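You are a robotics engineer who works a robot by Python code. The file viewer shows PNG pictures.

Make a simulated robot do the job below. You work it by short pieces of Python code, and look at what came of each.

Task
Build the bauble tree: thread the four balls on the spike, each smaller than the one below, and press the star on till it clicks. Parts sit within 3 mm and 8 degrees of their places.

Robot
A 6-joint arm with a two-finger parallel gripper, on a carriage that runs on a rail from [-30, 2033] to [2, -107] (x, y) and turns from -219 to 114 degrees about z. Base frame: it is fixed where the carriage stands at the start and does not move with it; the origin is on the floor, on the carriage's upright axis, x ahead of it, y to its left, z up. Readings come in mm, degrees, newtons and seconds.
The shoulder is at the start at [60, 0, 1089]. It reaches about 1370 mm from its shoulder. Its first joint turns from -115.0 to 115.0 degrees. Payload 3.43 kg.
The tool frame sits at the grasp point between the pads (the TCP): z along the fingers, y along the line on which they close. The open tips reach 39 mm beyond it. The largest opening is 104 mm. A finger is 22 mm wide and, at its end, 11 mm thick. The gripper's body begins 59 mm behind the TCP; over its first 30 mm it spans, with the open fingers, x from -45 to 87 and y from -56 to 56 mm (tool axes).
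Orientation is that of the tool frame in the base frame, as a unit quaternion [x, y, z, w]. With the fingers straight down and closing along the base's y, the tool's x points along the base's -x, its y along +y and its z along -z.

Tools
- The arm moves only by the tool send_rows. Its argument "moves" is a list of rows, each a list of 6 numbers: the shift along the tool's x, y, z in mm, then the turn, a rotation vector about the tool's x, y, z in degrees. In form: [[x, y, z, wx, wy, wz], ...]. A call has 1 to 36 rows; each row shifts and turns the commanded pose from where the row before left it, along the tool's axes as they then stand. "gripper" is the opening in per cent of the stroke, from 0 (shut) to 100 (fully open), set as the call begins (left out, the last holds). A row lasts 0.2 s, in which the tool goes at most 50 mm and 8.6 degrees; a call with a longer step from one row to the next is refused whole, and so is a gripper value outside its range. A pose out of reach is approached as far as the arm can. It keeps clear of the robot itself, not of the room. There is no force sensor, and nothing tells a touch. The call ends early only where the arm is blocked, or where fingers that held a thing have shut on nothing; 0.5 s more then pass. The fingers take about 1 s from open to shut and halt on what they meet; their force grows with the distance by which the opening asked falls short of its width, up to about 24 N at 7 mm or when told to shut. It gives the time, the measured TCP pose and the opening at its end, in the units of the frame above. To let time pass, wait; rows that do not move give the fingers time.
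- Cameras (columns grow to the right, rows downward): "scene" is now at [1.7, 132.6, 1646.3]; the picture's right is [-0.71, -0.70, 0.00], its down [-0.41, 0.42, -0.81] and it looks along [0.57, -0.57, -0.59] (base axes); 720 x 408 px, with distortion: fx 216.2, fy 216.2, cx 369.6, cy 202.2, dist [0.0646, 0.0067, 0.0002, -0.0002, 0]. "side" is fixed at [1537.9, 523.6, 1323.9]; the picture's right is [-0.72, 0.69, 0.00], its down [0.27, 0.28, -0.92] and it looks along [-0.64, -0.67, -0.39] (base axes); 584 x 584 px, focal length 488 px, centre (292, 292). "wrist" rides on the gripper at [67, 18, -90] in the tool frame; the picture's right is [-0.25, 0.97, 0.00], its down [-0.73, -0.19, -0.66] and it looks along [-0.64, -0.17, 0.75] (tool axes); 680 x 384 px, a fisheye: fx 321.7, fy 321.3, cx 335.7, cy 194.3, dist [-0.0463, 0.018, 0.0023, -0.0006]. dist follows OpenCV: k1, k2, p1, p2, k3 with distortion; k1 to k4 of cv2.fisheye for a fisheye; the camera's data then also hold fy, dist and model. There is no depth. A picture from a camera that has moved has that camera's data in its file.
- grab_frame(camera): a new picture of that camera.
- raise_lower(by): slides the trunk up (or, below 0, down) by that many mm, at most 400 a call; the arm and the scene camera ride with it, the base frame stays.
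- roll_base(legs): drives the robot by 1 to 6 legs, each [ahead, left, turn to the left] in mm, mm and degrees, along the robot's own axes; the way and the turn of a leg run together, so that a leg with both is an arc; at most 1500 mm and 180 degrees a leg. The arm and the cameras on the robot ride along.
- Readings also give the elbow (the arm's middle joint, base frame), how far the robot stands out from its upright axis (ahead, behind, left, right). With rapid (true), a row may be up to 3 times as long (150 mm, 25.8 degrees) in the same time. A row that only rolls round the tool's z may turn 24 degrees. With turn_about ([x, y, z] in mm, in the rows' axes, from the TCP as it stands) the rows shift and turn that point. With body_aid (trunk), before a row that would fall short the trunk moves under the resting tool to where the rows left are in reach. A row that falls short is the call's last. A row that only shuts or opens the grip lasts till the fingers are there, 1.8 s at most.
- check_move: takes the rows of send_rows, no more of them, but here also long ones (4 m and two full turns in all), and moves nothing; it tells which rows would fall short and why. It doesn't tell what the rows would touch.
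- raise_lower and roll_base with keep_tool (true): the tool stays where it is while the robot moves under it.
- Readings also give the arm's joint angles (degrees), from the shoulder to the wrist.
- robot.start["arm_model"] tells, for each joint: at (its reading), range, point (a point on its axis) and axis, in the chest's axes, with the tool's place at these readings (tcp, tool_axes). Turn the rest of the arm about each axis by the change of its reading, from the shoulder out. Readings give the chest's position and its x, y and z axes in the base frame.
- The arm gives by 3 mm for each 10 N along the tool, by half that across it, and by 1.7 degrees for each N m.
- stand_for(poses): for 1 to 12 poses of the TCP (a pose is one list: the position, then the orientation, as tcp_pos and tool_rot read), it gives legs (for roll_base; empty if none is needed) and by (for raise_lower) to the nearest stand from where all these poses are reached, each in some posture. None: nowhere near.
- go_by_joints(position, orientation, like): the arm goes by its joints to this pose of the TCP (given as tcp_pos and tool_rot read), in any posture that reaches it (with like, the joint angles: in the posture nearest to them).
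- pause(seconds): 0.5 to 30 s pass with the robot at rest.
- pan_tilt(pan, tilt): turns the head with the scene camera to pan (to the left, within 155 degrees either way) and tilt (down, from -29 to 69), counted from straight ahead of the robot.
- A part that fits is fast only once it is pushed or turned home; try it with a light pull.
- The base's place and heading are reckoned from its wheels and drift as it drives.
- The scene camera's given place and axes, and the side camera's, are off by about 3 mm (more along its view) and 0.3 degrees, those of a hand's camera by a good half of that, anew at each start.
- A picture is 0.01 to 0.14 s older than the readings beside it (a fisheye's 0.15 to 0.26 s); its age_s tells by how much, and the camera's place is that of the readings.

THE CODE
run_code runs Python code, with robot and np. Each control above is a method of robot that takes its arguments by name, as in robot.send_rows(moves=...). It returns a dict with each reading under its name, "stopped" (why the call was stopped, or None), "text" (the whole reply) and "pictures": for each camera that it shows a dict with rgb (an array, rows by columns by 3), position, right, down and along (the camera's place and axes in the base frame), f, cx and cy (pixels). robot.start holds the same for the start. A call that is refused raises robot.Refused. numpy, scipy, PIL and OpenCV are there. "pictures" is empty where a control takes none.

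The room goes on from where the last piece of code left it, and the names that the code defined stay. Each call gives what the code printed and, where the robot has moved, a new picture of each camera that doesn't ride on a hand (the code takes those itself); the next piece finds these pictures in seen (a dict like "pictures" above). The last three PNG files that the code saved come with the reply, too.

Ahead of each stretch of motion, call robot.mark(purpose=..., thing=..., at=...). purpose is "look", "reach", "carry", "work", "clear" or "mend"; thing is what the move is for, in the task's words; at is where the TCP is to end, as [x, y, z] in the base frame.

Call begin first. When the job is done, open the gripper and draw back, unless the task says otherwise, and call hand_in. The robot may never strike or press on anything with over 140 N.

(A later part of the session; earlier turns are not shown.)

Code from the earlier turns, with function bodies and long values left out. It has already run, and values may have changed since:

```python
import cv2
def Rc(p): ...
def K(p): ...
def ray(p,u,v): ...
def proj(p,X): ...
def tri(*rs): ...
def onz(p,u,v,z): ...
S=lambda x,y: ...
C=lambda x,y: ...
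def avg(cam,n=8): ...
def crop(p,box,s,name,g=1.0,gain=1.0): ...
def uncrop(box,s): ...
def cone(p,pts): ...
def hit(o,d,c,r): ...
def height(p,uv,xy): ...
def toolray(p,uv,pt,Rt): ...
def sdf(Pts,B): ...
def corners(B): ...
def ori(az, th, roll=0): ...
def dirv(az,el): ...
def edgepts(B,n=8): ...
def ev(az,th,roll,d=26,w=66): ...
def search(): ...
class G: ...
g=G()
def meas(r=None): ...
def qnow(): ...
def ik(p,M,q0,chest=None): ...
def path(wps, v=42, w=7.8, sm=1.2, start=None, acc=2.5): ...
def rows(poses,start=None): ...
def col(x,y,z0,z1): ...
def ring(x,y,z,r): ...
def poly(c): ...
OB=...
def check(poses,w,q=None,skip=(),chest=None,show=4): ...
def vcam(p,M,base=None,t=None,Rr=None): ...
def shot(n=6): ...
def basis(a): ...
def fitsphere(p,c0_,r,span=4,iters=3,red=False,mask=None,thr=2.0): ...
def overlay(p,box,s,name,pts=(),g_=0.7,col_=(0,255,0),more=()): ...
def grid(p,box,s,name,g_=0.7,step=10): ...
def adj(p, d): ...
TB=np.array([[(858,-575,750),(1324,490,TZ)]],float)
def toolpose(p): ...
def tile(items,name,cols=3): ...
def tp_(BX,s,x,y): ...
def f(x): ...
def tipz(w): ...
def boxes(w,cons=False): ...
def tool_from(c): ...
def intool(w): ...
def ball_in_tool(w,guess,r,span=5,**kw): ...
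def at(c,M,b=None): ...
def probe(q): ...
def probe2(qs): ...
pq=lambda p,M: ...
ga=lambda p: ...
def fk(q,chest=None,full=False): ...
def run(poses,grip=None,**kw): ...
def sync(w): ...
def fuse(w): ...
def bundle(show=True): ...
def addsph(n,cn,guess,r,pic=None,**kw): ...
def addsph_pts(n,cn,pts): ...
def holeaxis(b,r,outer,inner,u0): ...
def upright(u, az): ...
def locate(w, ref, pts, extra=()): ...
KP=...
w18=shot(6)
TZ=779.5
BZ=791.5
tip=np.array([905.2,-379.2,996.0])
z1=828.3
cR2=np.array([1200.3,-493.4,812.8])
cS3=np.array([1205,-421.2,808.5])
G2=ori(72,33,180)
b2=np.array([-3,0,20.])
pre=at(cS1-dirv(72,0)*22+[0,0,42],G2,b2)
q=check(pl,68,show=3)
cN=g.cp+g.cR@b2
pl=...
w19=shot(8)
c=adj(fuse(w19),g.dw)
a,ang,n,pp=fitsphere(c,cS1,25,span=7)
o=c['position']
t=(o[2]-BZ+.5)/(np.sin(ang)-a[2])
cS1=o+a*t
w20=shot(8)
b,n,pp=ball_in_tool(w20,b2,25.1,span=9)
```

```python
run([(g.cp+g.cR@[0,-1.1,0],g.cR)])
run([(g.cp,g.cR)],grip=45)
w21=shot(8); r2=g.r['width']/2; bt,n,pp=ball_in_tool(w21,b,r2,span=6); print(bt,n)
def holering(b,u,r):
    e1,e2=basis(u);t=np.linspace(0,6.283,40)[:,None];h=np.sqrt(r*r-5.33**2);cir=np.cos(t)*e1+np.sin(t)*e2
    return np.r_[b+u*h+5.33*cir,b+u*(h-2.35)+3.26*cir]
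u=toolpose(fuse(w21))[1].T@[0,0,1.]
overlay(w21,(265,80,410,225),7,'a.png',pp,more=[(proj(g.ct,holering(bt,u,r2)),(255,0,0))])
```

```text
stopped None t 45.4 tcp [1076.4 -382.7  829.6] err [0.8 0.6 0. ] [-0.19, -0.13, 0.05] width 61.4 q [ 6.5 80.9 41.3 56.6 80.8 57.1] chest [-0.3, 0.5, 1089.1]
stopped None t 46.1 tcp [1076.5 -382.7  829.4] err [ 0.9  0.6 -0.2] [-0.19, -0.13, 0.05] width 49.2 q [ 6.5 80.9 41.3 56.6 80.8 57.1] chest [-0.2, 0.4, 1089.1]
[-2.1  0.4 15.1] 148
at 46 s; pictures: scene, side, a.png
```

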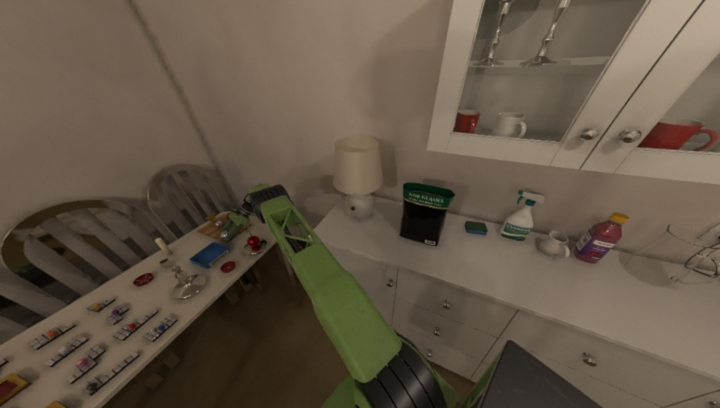

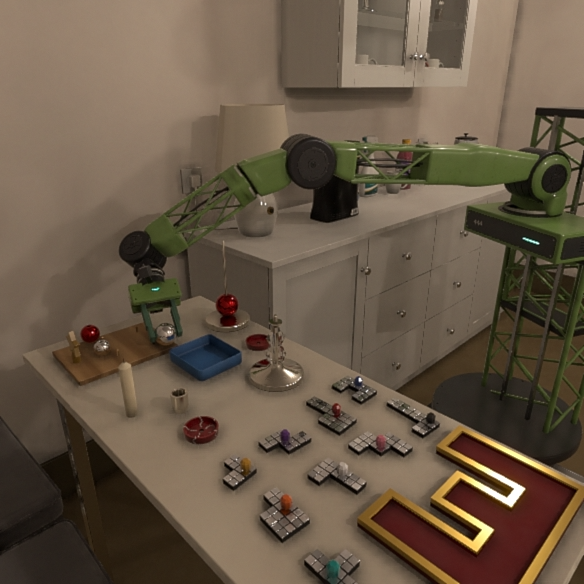

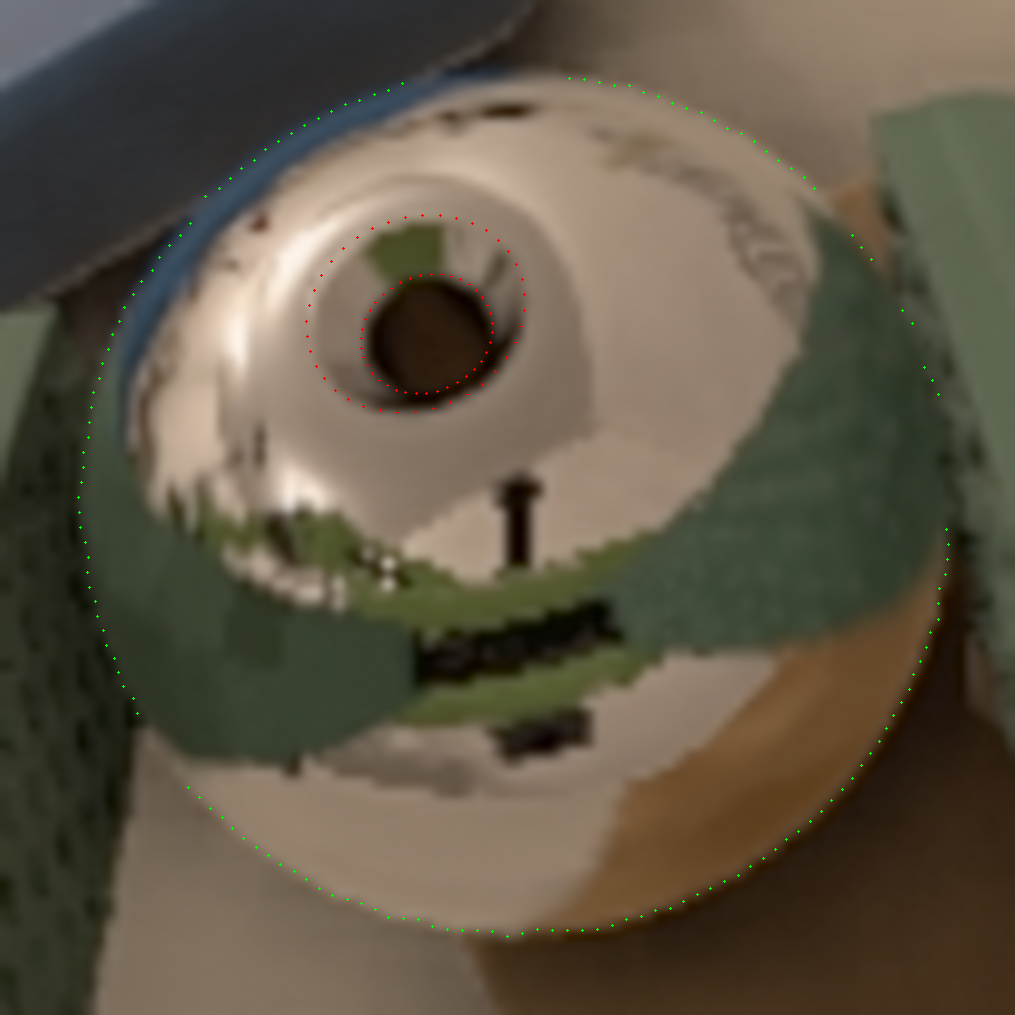

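```python
r2=24.7; bt,n,pp=ball_in_tool(w21,bt,r2)
sync(w21); cN=g.cp+g.cR@bt; T2=upright(u,10)
cA=tip+[0,0,r2+8]+dirv(10,0)*22
pl=path([at(cN+[0,0,60],g.cR),at([1060,-375,990],ori(62,33,180)),at(cA+[45,4,14],ori(25,33,180)),at(cA,T2)],v=36,w=7,sm=1.4,acc=4)
print(np.array([(p+M@bt-cN) for p,M in pl[:4]]))
check(pl,49,skip=('S1',),show=3)
robot.mark(purpose='carry',thing='second ball',at=[float(x) for x in at([*tip[:2],z1+28.4+24.1],T2)[0]])
run(pl)
w22=shot(8); s22=avg('side',10); print(toolpose(w22)[0]-g.cp)
b,n,pp=ball_in_tool(w22,bt,r2); print(b,bt,n)
c=adj(fuse(w22),g.dw); SP=col(*tip[:2],857,tip[2])
overlay(w22,(255,80,425,280),6,'a.png',pp,more=[(proj(g.ct,holering(b,u,r2)),(255,0,0)),(proj(c,SP),(0,0,255))])
crop(s22,(170,190,290,340),7,'b.png',0.7)
v=proj(c,tip).astype(int); bx=(v[0]-22,v[1]-22,v[0]+38,v[1]+33); print(bx); crop(w22,bx,16,'c.png',0.8,gain=1.3)
```

```text
[[-0.  -0.   4.2]
 [-0.1 -0.  16.9]
 [-0.5 -0.1 38. ]
 [-2.7 -0.5 67.4]]
0 [1077.4 -381.7  833.9] [ 6.5 80.6 41.6 56.6 80.9 57.1] 
3 [1074.5 -382.1  897.1] [ 6.6 75.6 46.  57.  80.4 58.2] 
6 [1052.8 -384.4  990.8] [ 7.4 65.4 59.7 61.5 72.6 58.9] 
9 [1006.6 -380.5 1027.5] [ 8.1 55.6 80.  75.3 56.2 53.8] 
12 [ 955.2 -376.6 1048.7] [ 7.8 48.2 96.5 98.  42.8 42.9] 
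15 [ 917.8 -377.1 1040. ] [  7.3  45.7 105.5 118.8  38.3  29.9] 
16 [ 915.3 -377.2 1039.2] [  7.2  45.6 106.1 120.3  38.1  29. ] 
n 17 max joint step 9.1 {'spike': (36, 16, 'hand'), 'tray': (40, 0, 'hand'), 'board': (20, 0, 'hand'), 'pins': (10, 0, 'hand'), 'table': (29, 0)}
stopped None t 50.0 tcp [ 916.9 -375.7 1037.6] err [ 1.6  1.5 -1.6] [0.03, 0.44, 0.23] width 49.2 q [  7.1  45.7 105.9 119.7  37.7  29.6] chest [-0.2, 0.6, 1089.1]
[ 1.9  0.6 -1.4]
[-3.4 -0.6 18.1] [-2.5  0.3 15.5] 107
(np.int64(338), np.int64(199), np.int64(398), np.int64(254))
at 50 s; pictures: scene, side, a.png, b.png, c.png
```

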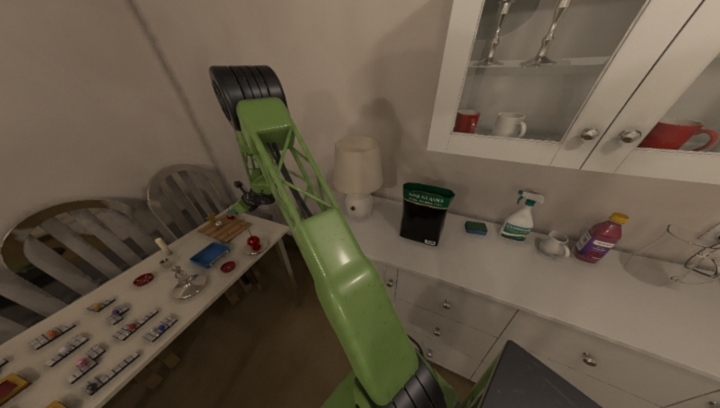

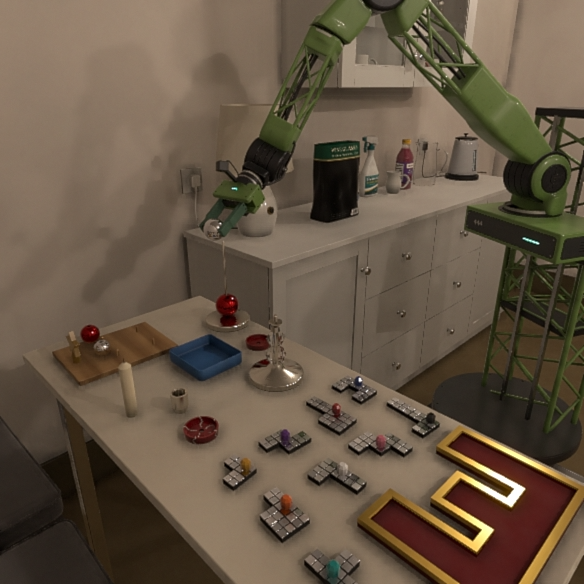

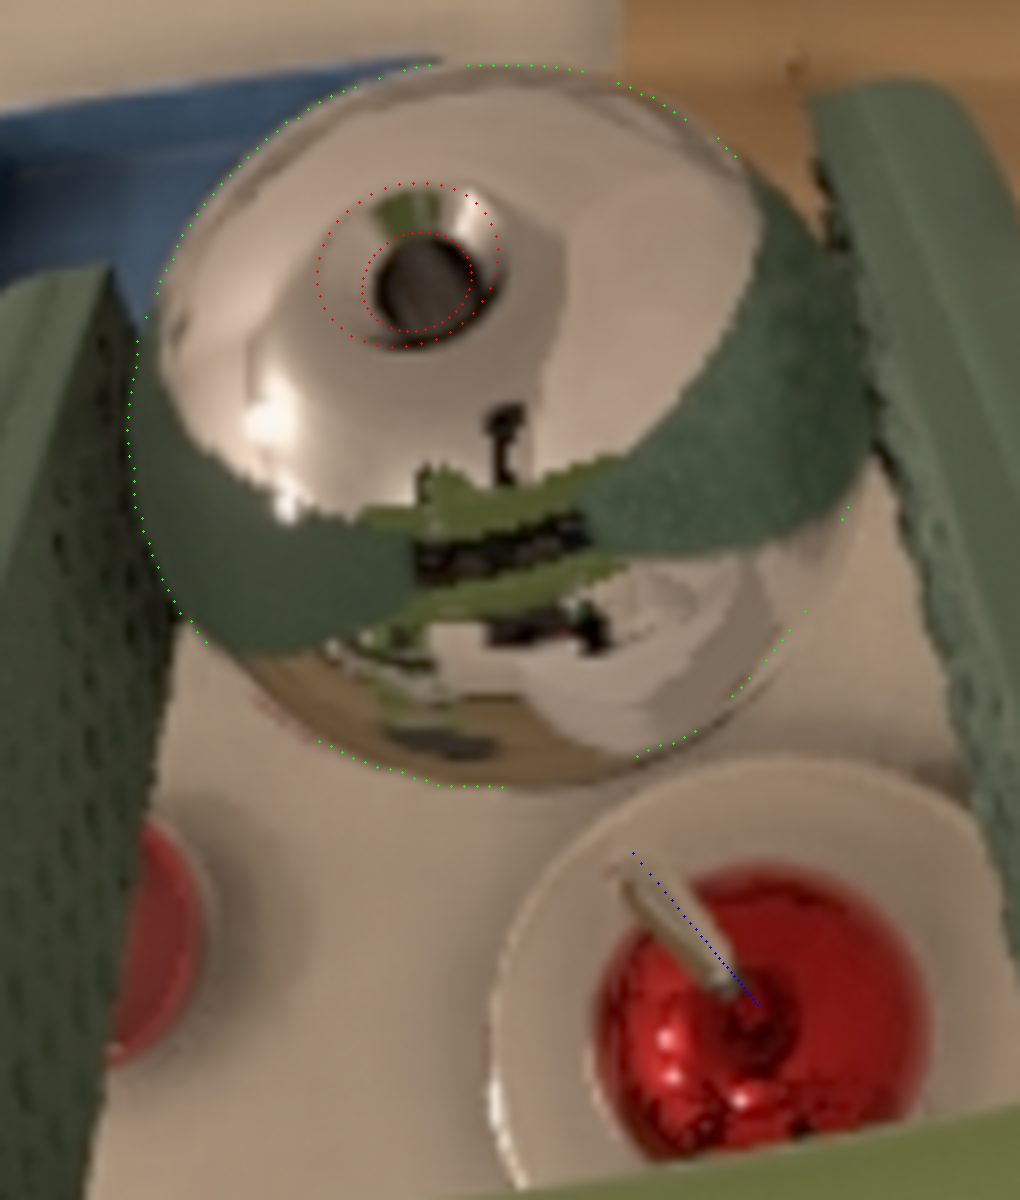

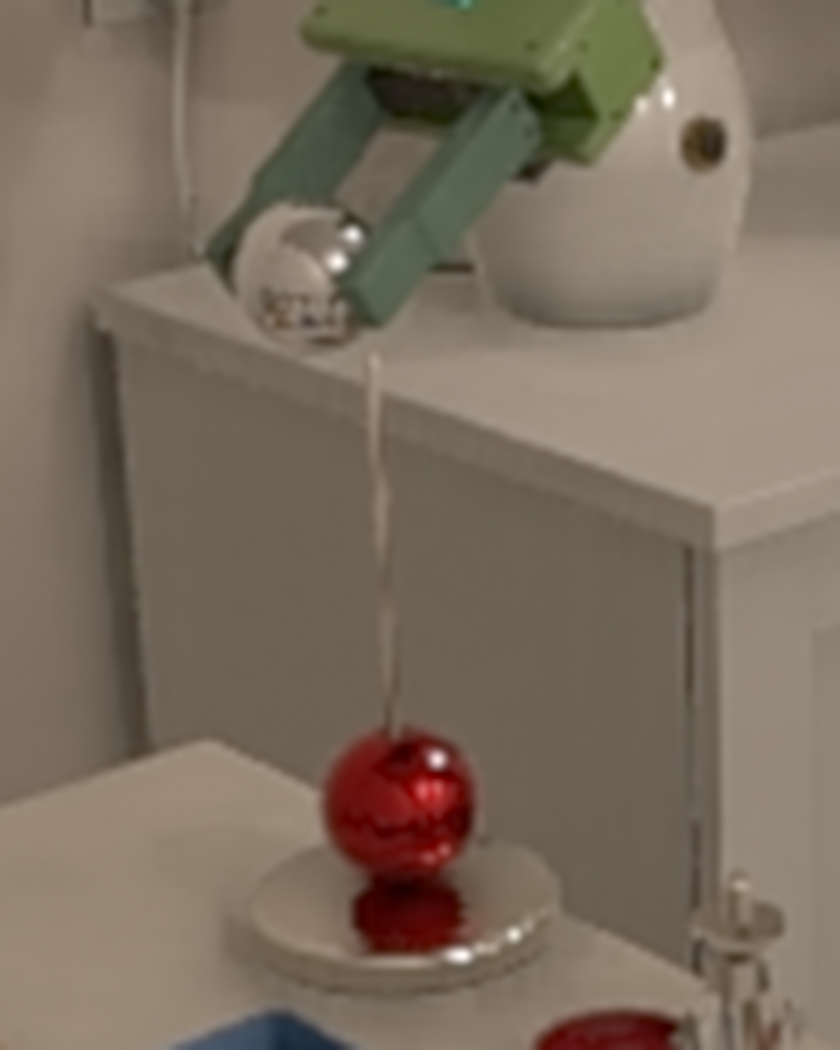

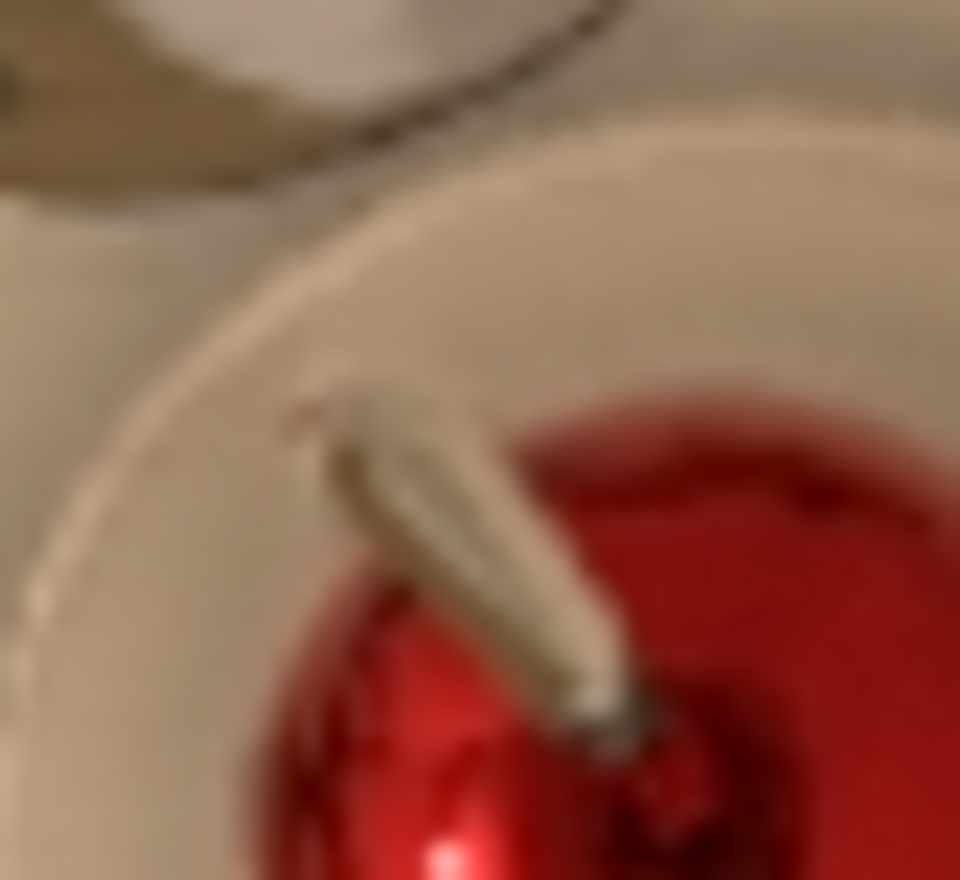

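```python
bt=np.array([-2.5,0.1,15.7]); c22=c
tp2=onz(c22,*uncrop(bx,16)(355,405),996); print(tp2)
def feats(c,n=60):
    # corners on the table top, outside the hand and the tree
    m=np.zeros((384,680),np.uint8); X=[]
    pts=cv2.goodFeaturesToTrack(ga(c),400,0.01,7).reshape(-1,2)
    for u_,v_ in pts:
        o,d=ray(c,u_,v_)
        if d[2]>-.15: continue
        P_=onz(c,u_,v_,789)
        if not(862<P_[0]<1330 and -580<P_[1]<480) or np.linalg.norm(P_[:2]-tip[:2])<70: continue
        if np.linalg.norm(np.cross(OB['stick'][0]-o,d),axis=1).min()<55 or np.linalg.norm(np.cross(OB['candle'][0]-o,d),axis=1).min()<20 or np.linalg.norm(np.cross(OB['spike'][0]-o,d),axis=1).min()<8 or np.linalg.norm(np.cross(OB['star'][0]-o,d),axis=1).min()<38: continue
        ot,dt=ray(g.ct,u_,v_); S_=ot+np.arange(30,190,3.)[:,None]*dt
        if sdf(S_,boxes(c['w'])[:6]).min()<5 or np.linalg.norm(S_-[0,0,16],axis=1).min()<38 or np.hypot(u_-335,v_-194)>335: continue
        X.append(P_)
    return X[:n]
FP=feats(c22); print(len(FP))
g.cp,g.cR=tool_from(c22)
run(path([at(tp2+[3,0.5,r2+5],T2),at(tp2+[0,0,r2+2],T2)],v=10))
w23=shot(6); s23=avg('side',8)
c23=locate(w23,c22,FP); p,M=tool_from(c23); print('ball-tip',p+M@bt-tp2,(M@u).round(3).tolist())
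overlay(w23,(255,80,425,280),5,'a.png',proj(c23,col(*tp2[:2],857,996)),more=[(proj(g.ct,bt-np.arange(24,160,5)[:,None]*u),(255,255,0))])
overlay(s23,(195,205,255,265),12,'b.png',proj(g.cs['s'],col(*tip[:2],900,1060)))
```

```text
[ 904.2 -379.1  996. ]
60
stopped None t 51.4 tcp [ 892.2 -382.1 1034.4] err [-0.3 -1.1  1.1] [0.13, 0.04, -0.13] width 49.2 q [  8.4  45.2 108.6 121.   39.7  26.8] chest [-0.3, 0.4, 1089.1]
locate 60 [-2.75, -1.09, 1.31, -0.14, 0.1, 0.25] rms px 0.3
ball-tip [ 0.9  1.3 27.2] [0.004, -0.002, 1.0]
at 51 s; pictures: scene, side, a.png, b.png
```

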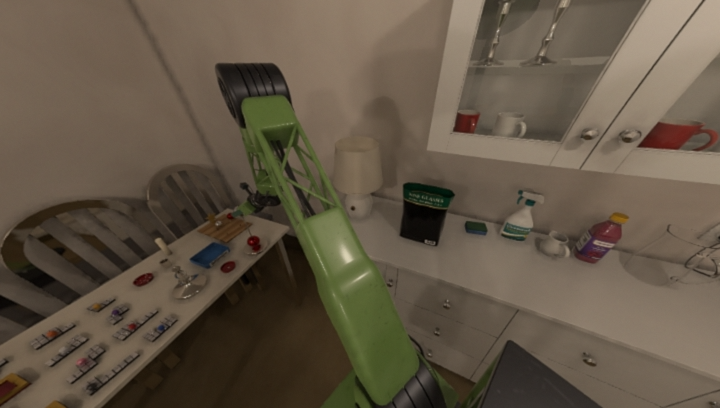

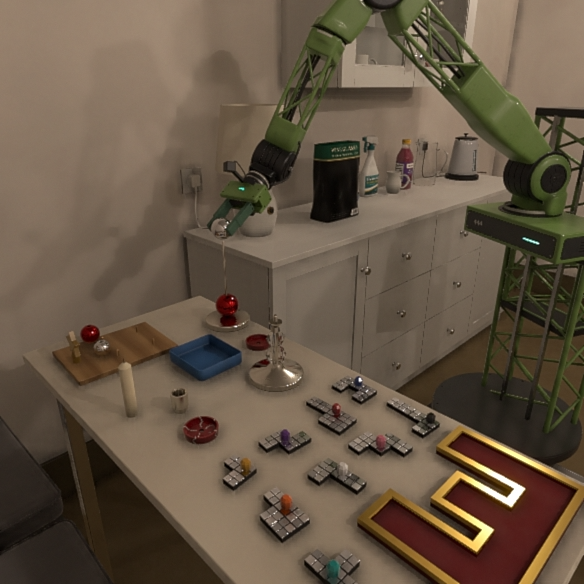

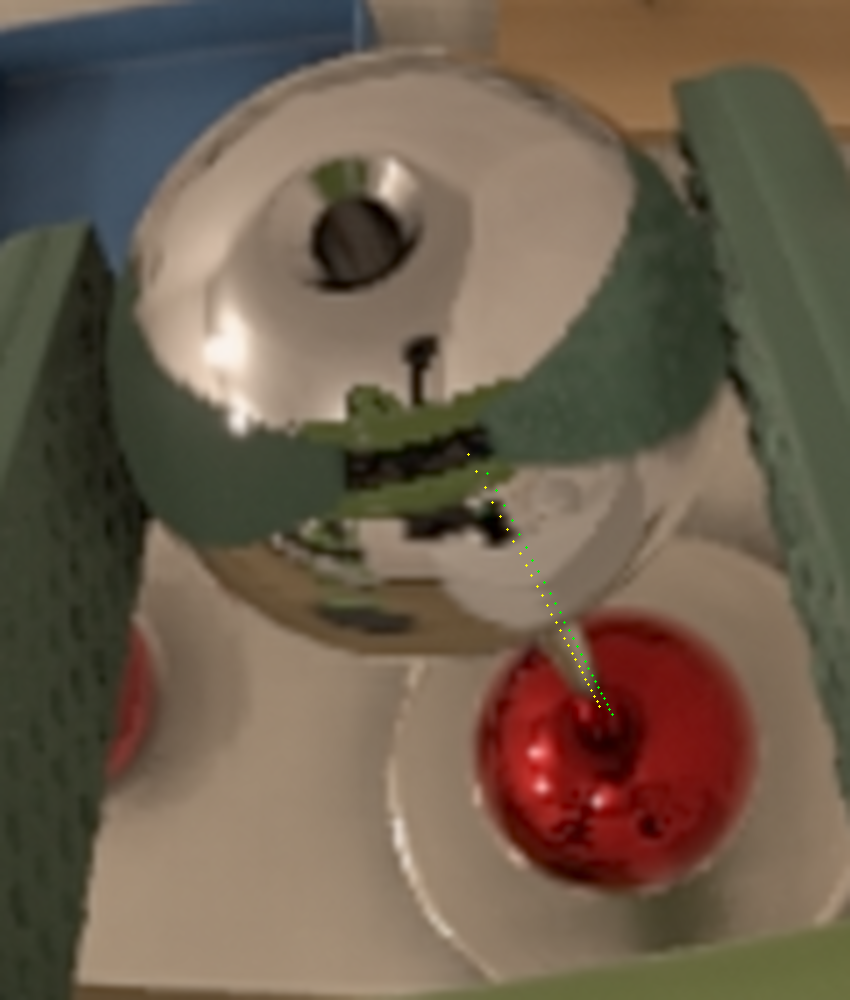

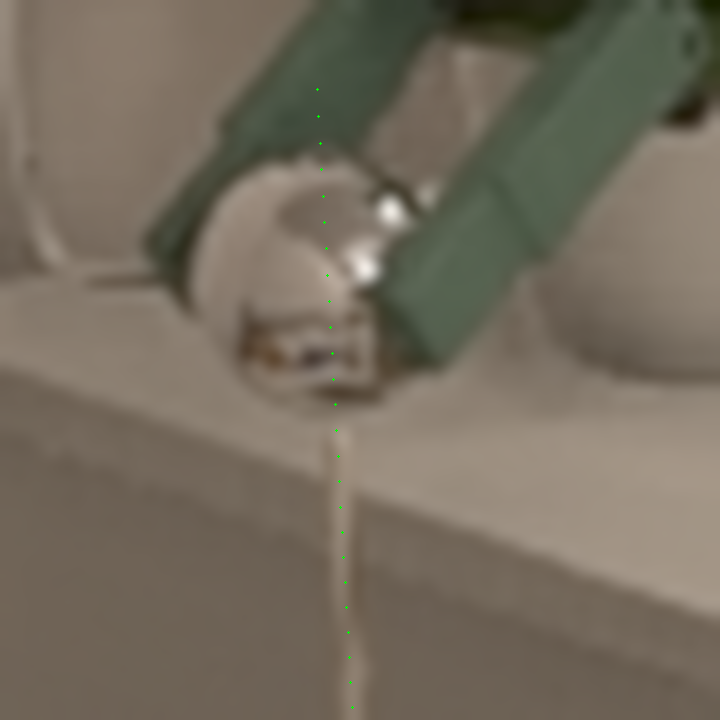

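```python
g.cp,g.cR=p,M; z2=z1+28.4+24.1
robot.mark(purpose='work',thing='second ball (thread it on the spike)',at=[float(x) for x in at([*tip[:2],z2],T2)[0]])
run(path([(g.cp+[-1.2,-0.5,-2],g.cR),(g.cp+[-1.2,-0.5,-20],g.cR)],v=5))
w24=shot(6); s24=avg('side',8)
c24=locate(w24,c23,FP); p,M=tool_from(c24); print('ball-tip',p+M@bt-tp2,(M@u).round(3).tolist())
overlay(w24,(255,80,425,280),5,'a.png',proj(c24,col(*tp2[:2],857,996)),more=[(proj(g.ct,bt-np.arange(24,160,5)[:,None]*u),(255,255,0))])
overlay(s24,(195,205,255,265),12,'b.png',proj(g.cs['s'],col(*tip[:2],900,1060)))
```

```text
stopped None t 53.1 tcp [ 891.1 -382.3 1012.6] err [-1.2 -2.1 -1.3] [0.03, -0.21, 0.11] width 49.2 q [  8.4  46.6 109.  122.7  40.7  24.5] chest [-0.1, 0.4, 1089.1]
locate 60 [-1.21, 1.19, 0.9, -0.18, 0.07, 0.22] rms px 0.27
ball-tip [-2.4  0.4  5.7] [0.004, -0.004, 1.0]
at 53 s; pictures: scene, side, a.png, b.png
```

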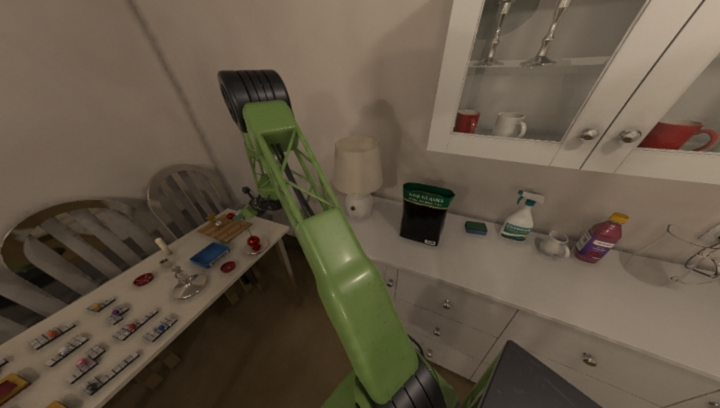

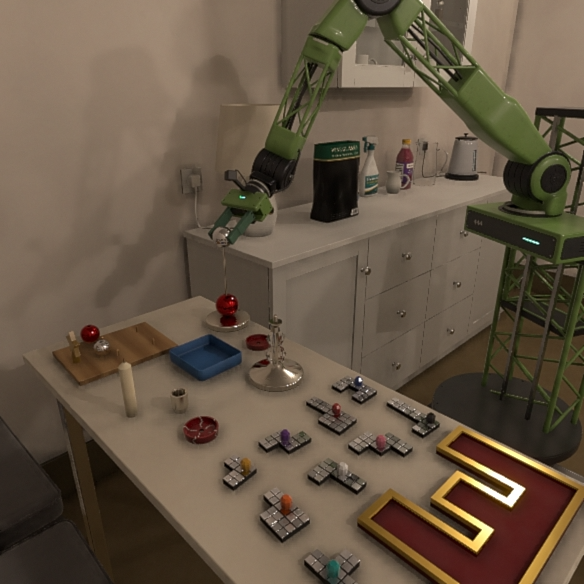

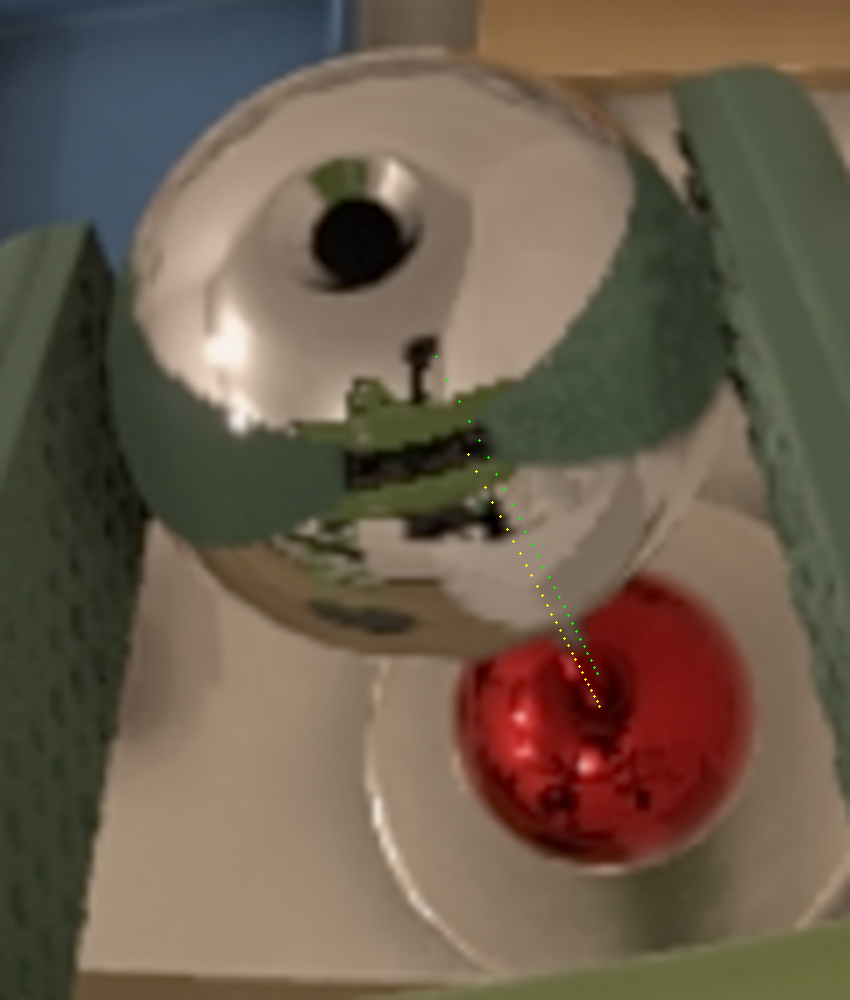

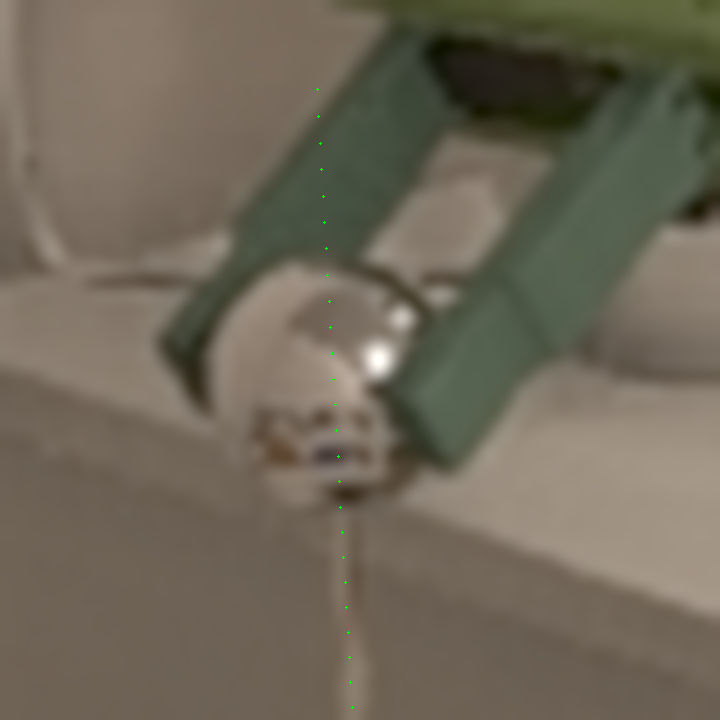

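```python
g.cp,g.cR=p,M; dz=z2+0.3-(p+M@bt)[2]; print(dz)
pl=path([(g.cp+[1.0,0,-6],g.cR),(g.cp+[1.0,0,dz],g.cR)],v=14,acc=4)
check(pl,49,skip=('S1',),show=0)
run(pl)
w25=shot(4); print(toolpose(w25)[0]-g.cp)
e=(toolpose(fuse(w25))[0]-g.cp); assert abs(e[2])<5
robot.mark(purpose='clear',thing='second ball',at=[float(x) for x in g.cp])
run([(g.cp,g.cR)],grip=62)
w26=shot(6); s26=avg('side',8)
b,n,pp=ball_in_tool(w26,bt,r2,span=6); a_,M=toolpose(fuse(w26)); print(b,n,a_+M@b)
overlay(w26,(0,0,680,384),2,'a.png',pp)
crop(s26,(175,215,315,345),7,'b.png',0.7)
```

```text
-120.61211937118276
12 [ 891.1 -380.6  891.8] [  8.3  55.7 108.6 130.5  45.6  14.3] 
n 13 max joint step 1.2 {'spike': (21, 0, 'hand'), 'B': (16, 12, 'hand')}
stopped None t 55.9 tcp [ 893.  -382.9  893.6] err [ 1.9 -2.3  1.8] [0.04, -0.4, 0.15] width 48.6 q [  8.5  55.8 108.3 130.   45.8  14.5] chest [-0.2, 0.4, 1089.1]
[ 1.9 -1.2  1.1]
stopped None t 56.6 tcp [ 892.9 -382.7  893.5] err [ 1.8 -2.1  1.7] [-0.48, -0.5, 0.39] width 61.5 q [  8.4  55.8 108.4 130.5  45.9  13.6] chest [-0.2, 0.4, 1089.1]
[-3.6  0.1 16.4] 112 [ 904.6 -380.8  881.4]
at 57 s; pictures: scene, side, a.png, b.png
```

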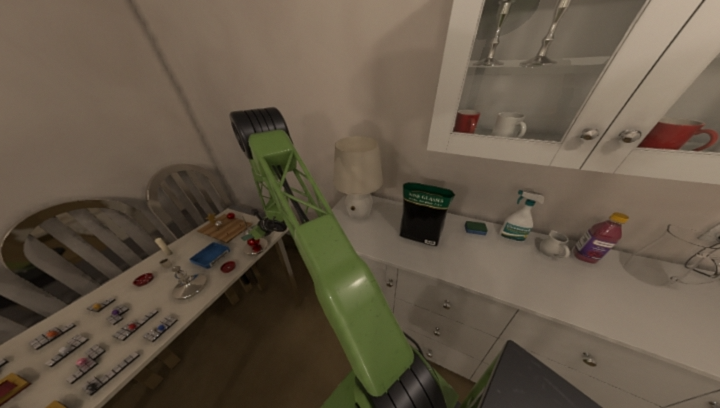

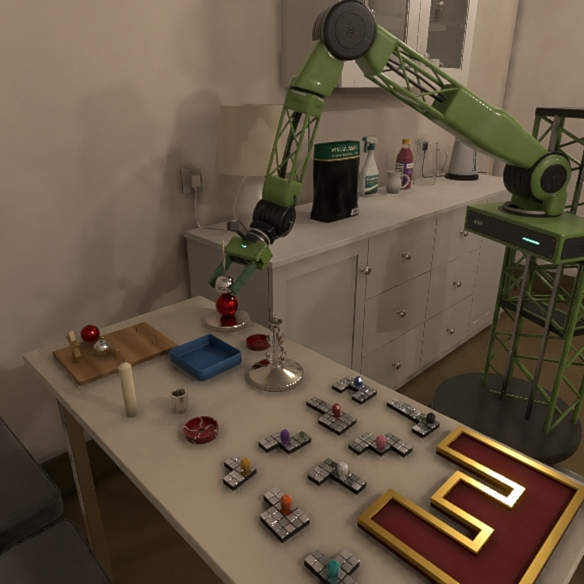

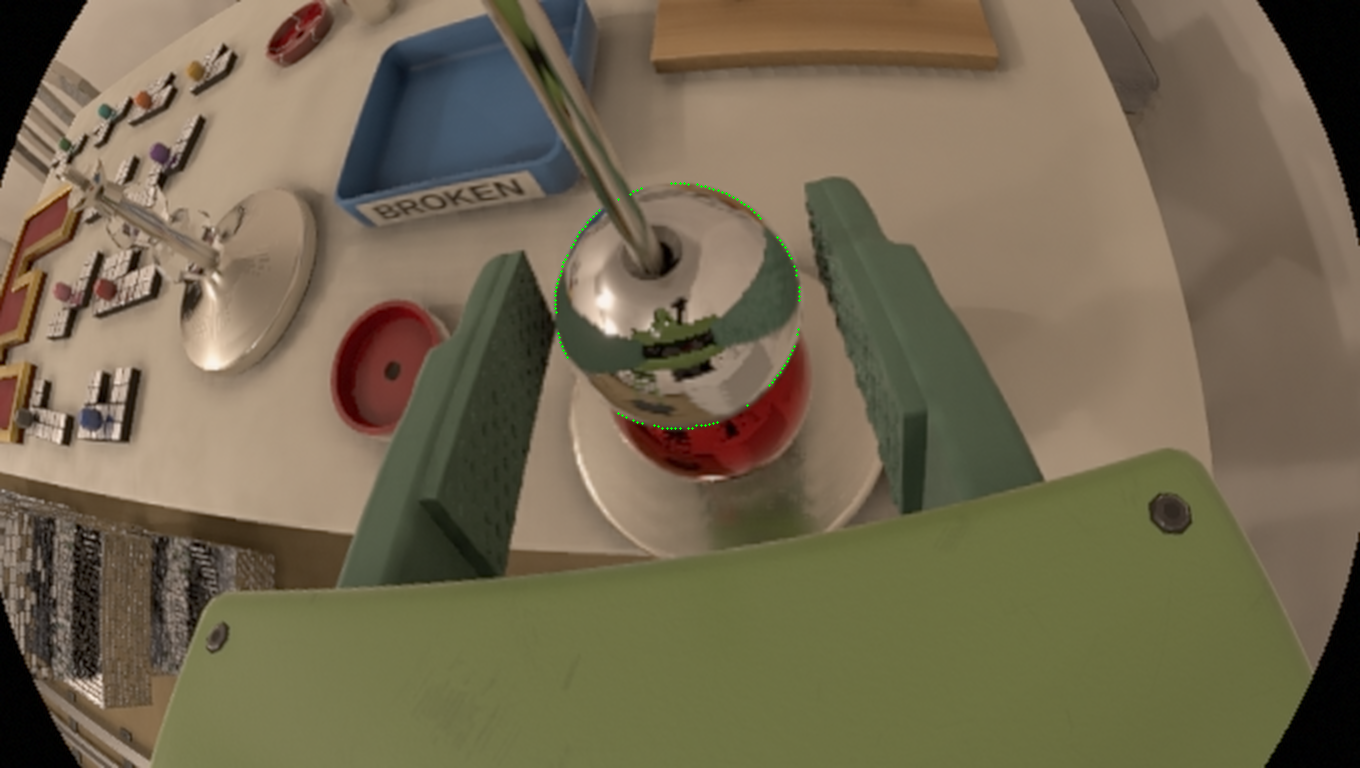

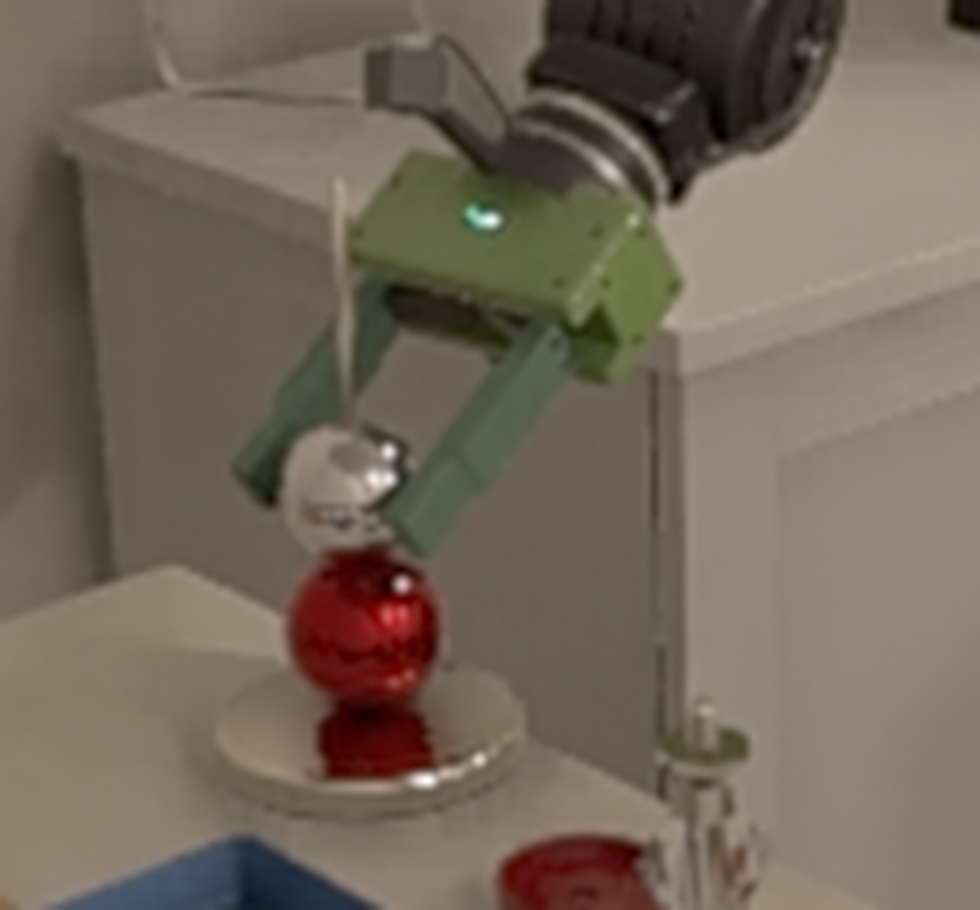

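```python
z2=881.2; OB['S1']=(np.array([[*tip[:2],z2]]),25); OB['pins']=(np.r_[OB['pins'][0],col(1082,-368.5,792,805)],2.5)
for nm,cc,w_,bb in (('R2',cR2,54,[-2,0,18]),('S3',cS3,46,[-3,0,19])):
  for th in (38,43,48):
    for az in (0,8):
        print(nm,th,az,end=' '); check([at(cc,ori(az,th,180),np.array(bb,float))],w_,q=np.array([5,70,50,70,25,100.]),show=0,skip=(nm,))
for th in (40,45):
  for fw,rt in[(15,0),(20,0),(25,0),(18,10),(0,25),(-25,0)]:
    M=ori(5,th,180);p,_=at(tip+[0,0,29]+dirv(5,0)*fw+dirv(-85,0)*rt,M,np.array([-2,0,18.]));c=vcam(p,M);print(th,fw,rt,proj(c,tip),proj(c,p+M@[-2,0,18.]))
```

```text
R2 38 0 0 [1187.3 -493.4  825.5] [ 3.8 76.5 51.7 82.3 20.4 81.4] 
n 1 max joint step 18.6 {'spike': (15, 0, 'arm'), 'S3': (17, 0, 'hand'), 'star': (18, 0, 'hand'), 'board': (15, 0, 'hand'), 'pins': (6, 0, 'hand'), 'table': (19, 0)}
R2 38 8 0 [1187.5 -495.2  825.5] [ 5.  77.9 47.8 74.7 28.1 83.7] 
n 1 max joint step 16.3 {'spike': (29, 0, 'arm'), 'S3': (15, 0, 'hand'), 'star': (22, 0, 'hand'), 'board': (14, 0, 'hand'), 'pins': (3, 0, 'hand'), 'table': (19, 0)}
R2 43 0 0 [1188.5 -493.4  826.5] [  3.5  76.8  48.6  61.3  21.2 102.2] 
n 1 max joint step 8.7 {'spike': (22, 0, 'arm'), 'S3': (17, 0, 'hand'), 'star': (19, 0, 'hand'), 'board': (15, 0, 'hand'), 'pins': (6, 0, 'hand'), 'table': (19, 0)}
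R2 43 8 0 [1188.6 -495.   826.5] [ 4.6 78.2 44.8 59.6 28.9 98.4] 
n 1 max joint step 10.4 {'spike': (32, 0, 'arm'), 'S3': (15, 0, 'hand'), 'star': (22, 0, 'hand'), 'board': (14, 0, 'hand'), 'pins': (4, 0, 'hand'), 'table': (19, 0)}
R2 48 0 0 [1189.7 -493.4  827.5] [  3.2  77.5  44.8  43.3  24.8 120. ] 
n 1 max joint step 26.7 {'spike': (28, 0, 'arm'), 'S3': (17, 0, 'hand'), 'star': (19, 0, 'hand'), 'board': (14, 0, 'hand'), 'pins': (7, 0, 'hand'), 'table': (18, 0)}
R2 48 8 0 [1189.8 -494.9  827.5] [  4.1  78.9  41.   45.7  31.9 112. ] 
n 1 max joint step 24.3 {'spike': (35, 0, 'arm'), 'S3': (15, 0, 'hand'), 'star': (23, 0, 'hand'), 'board': (15, 0, 'hand'), 'pins': (4, 0, 'hand'), 'table': (18, 0)}
S3 38 0 0 [1191.9 -421.2  822.6] [ 0.1 74.2 58.4 97.6 17.6 67.7] 
n 1 max joint step 32.3 {'spike': (-14, 0, 'arm'), 'S1': (49, 0, 'arm'), 'R2': (15, 0, 'hand'), 'star': (12, 0, 'hand'), 'board': (39, 0, 'hand'), 'pins': (5, 0, 'hand'), 'table': (17, 0)}
S3 38 8 0 [1192.  -423.   822.6] [ 1.4 75.3 55.4 86.  24.5 73.6] 
n 1 max joint step 26.4 {'spike': (-9, 0, 'arm'), 'S1': (54, 0, 'hand'), 'R2': (11, 0, 'hand'), 'star': (9, 0, 'hand'), 'board': (39, 0, 'hand'), 'pins': (3, 0, 'hand'), 'table': (17, 0)}
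S3 43 0 0 [1193.2 -421.2  823.7] [-0.1 74.4 55.7 72.6 16.8 92.6] 
n 1 max joint step 8.2 {'spike': (1, 0, 'arm'), 'R2': (15, 0, 'hand'), 'star': (12, 0, 'hand'), 'board': (39, 0, 'hand'), 'pins': (7, 0, 'hand'), 'table': (17, 0)}
S3 43 8 0 [1193.3 -422.8  823.7] [ 1.  75.4 52.8 68.6 24.1 90.8] 
n 1 max joint step 9.2 {'spike': (3, 0, 'arm'), 'R2': (11, 0, 'hand'), 'star': (9, 0, 'hand'), 'board': (39, 0, 'hand'), 'pins': (4, 0, 'hand'), 'table': (17, 0)}
S3 48 0 0 [1194.5 -421.2  824.6] [ -0.4  74.8  52.4  48.9  19.3 116.1] 
n 1 max joint step 21.1 {'spike': (15, 0, 'arm'), 'R2': (15, 0, 'hand'), 'star': (13, 0, 'hand'), 'board': (39, 0, 'hand'), 'pins': (8, 0, 'hand'), 'table': (17, 0)}
S3 48 8 0 [1194.6 -422.7  824.6] [  0.6  75.8  49.6  51.5  26.  107.5] 
n 1 max joint step 18.5 {'spike': (15, 0, 'arm'), 'R2': (12, 0, 'hand'), 'star': (10, 0, 'hand'), 'board': (39, 0, 'hand'), 'pins': (4, 0, 'hand'), 'table': (17, 0)}
40 15 0 [352.7 197.5] [336.  152.1]
40 20 0 [354.5 207.7] [336.  152.1]
40 25 0 [356.3 218. ] [336.  152.1]
40 18 10 [333.6 207.5] [336.  152.1]
40 0 25 [299.  177.9] [336.  152.1]
40 -25 0 [339.  121.2] [336.  152.1]
45 15 0 [352.2 192.6] [336.  152.1]
45 20 0 [354.1 202.8] [336.  152.1]
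45 25 0 [355.9 212.9] [336.  152.1]
45 18 10 [333.3 202.6] [336.  152.1]
45 0 25 [298.2 173. ] [336.  152.1]
45 -25 0 [337.3 115.3] [336.  152.1]
at 57 s; pictures: none, as the robot has not moved
```

```python
sync(w26); G3=ori(2,48,180); b3=np.array([-2.5,0,19.])
pre=at(cR2-dirv(2,0)*14+[0,0,42],G3,b3); cN=g.cp+g.cR@b3
pl=path([at(cN+[-14,-2,45],g.cR,b3),at([893,-384,1030],ori(10,38,180),b3),at([1000,-420,1020],ori(8,46,180),b3),at([1165,-488,925],G3,b3),pre],v=42,w=7,sm=1.5)
q=check(pl,61,show=3)
robot.mark(purpose='reach',thing='third ball',at=[float(x) for x in at(cR2,G3,b3)[0]])
```

```text
0 [ 890.8 -383.   901. ] [  8.5  55.1 108.6 130.   45.6  14.2] 
3 [ 880.8 -386.1 1000.3] [  8.8  46.8 109.3 121.1  38.3  25.2] 
6 [ 954.2 -410.6 1037.1] [ 6.7 47.2 95.9 96.2 26.5 55.3] 
9 [1057.9 -449.5  995.8] [ 5.  56.1 77.5 70.4 23.1 86. ] 
12 [1149.2 -485.9  932.4] [  4.   67.2  57.2  49.   25.2 111.8] 
15 [1175.5 -494.3  870.6] [  3.8  73.6  49.2  45.8  26.  115.6] 
n 16 max joint step 12.7 {'spike': (21, 4, 'hand'), 'S1': (4, 0, 'hand'), 'R2': (22, 15, 'hand'), 'S3': (31, 15, 'hand'), 'star': (32, 15, 'hand'), 'board': (53, 15, 'hand'), 'B': (26, 0, 'hand'), 'pins': (33, 15, 'hand')}
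at 57 s; pictures: none, as the robot has not moved
```

```python
run(pl)
w27=shot(8); s27=avg('side',6); print(toolpose(w27)[0]-g.cp)
c=adj(fuse(w27),g.dw); a,ang,n,pp=fitsphere(c,cR2,20.7,span=7); o=c['position']; t=(o[2]-BZ+.6)/(np.sin(ang)-a[2]); print(n,o+a*t,t*np.sin(ang))
overlay(w27,(0,0,680,384),2,'a.png',pp,more=[(proj(c,OB['pins'][0]),(0,0,255))])
crop(s27,(60,150,320,380),4,'b.png',0.7)
```

```text
stopped None t 60.2 tcp [1176.3 -496.   871.4] err [ 0.8 -1.7  0.8] [0.38, 0.17, -0.13] width 61.5 q [  3.9  73.7  48.8  45.2  26.4 116.6] chest [-0.1, 0.4, 1089.1]
[ 1.2 -1.7  1. ]
118 [1201.3 -495.   810.8] 19.89208839831513
at 60 s; pictures: scene, side, a.png, b.png
```

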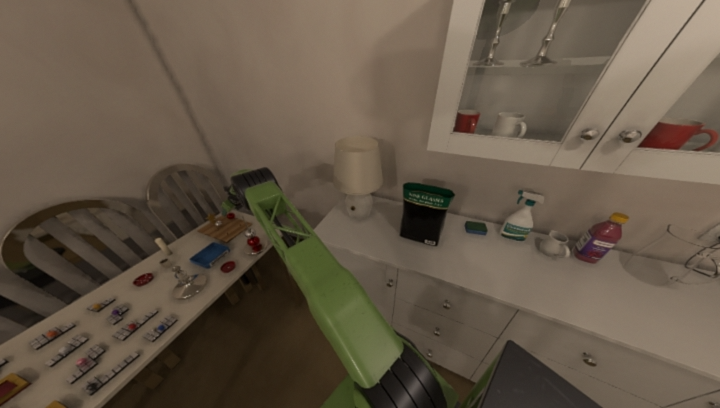

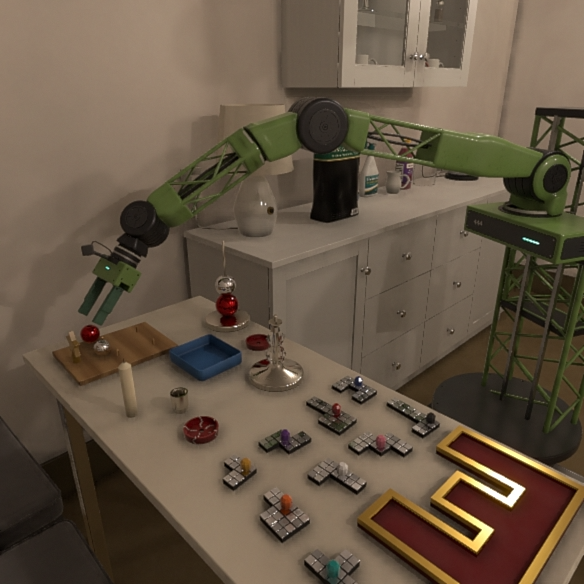

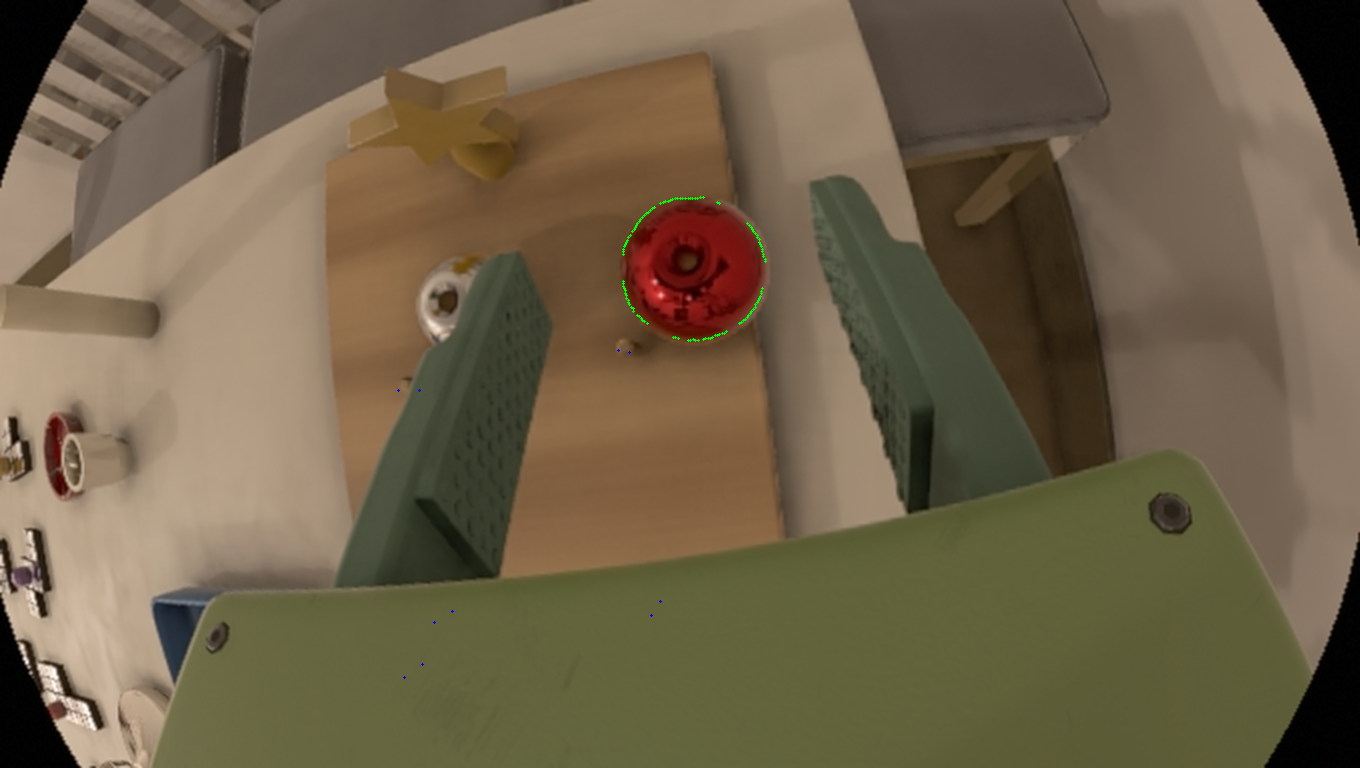

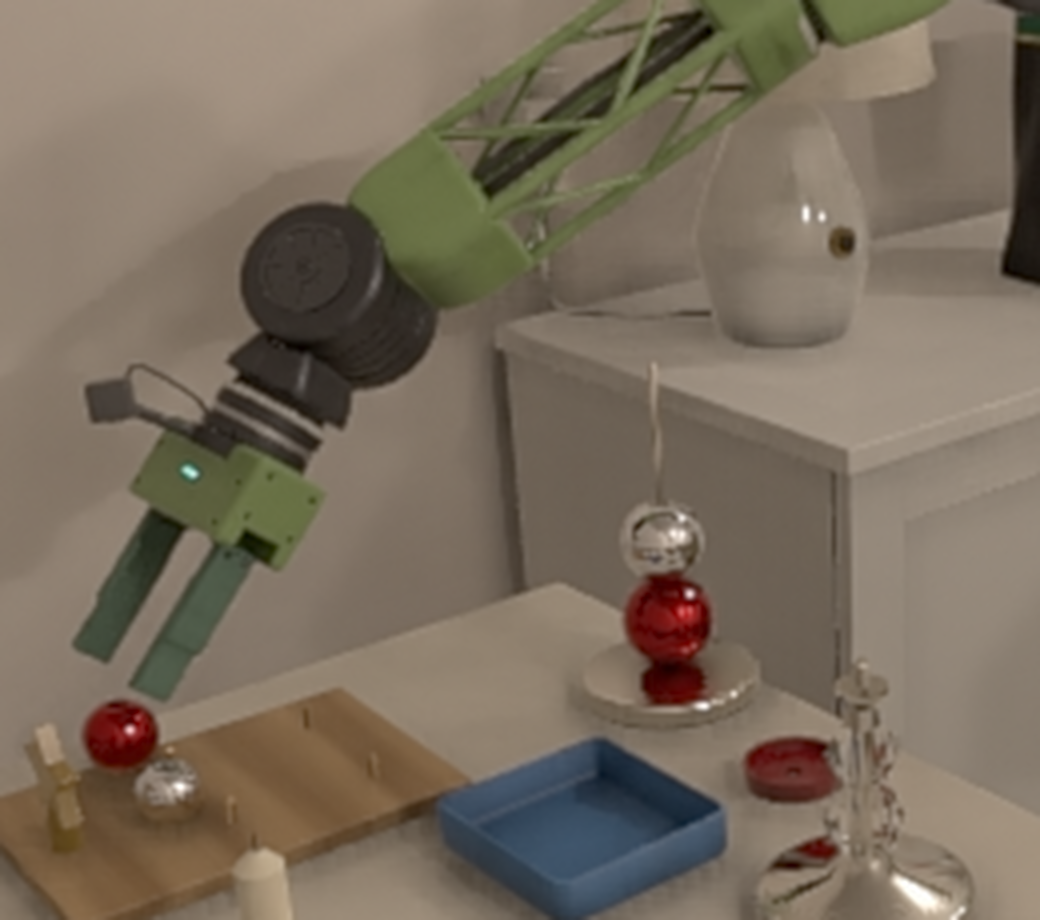

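```python
g.cp,g.cR=tool_from(c); cR2=o+a*(812-o[2])/a[2]
run(path([at(cR2,G3,np.array([-2.5,0,20]))],v=15),grip=53)
w28=shot(8); b,n,pp=ball_in_tool(w28,b3,20.7,span=9); print(b,n)
overlay(w28,(0,0,680,384),2,'a.png',pp)
```

```text
stopped None t 61.8 tcp [1188.8 -494.5  828. ] err [-0.7  1.  -0.5] [0.07, -0.45, -0.26] width 53.0 q [  3.5  77.6  44.8  45.8  25.9 116.2] chest [-0.3, 0.5, 1089.1]
[-1.9  1.  18.3] 99
at 62 s; pictures: scene, side, a.png
```

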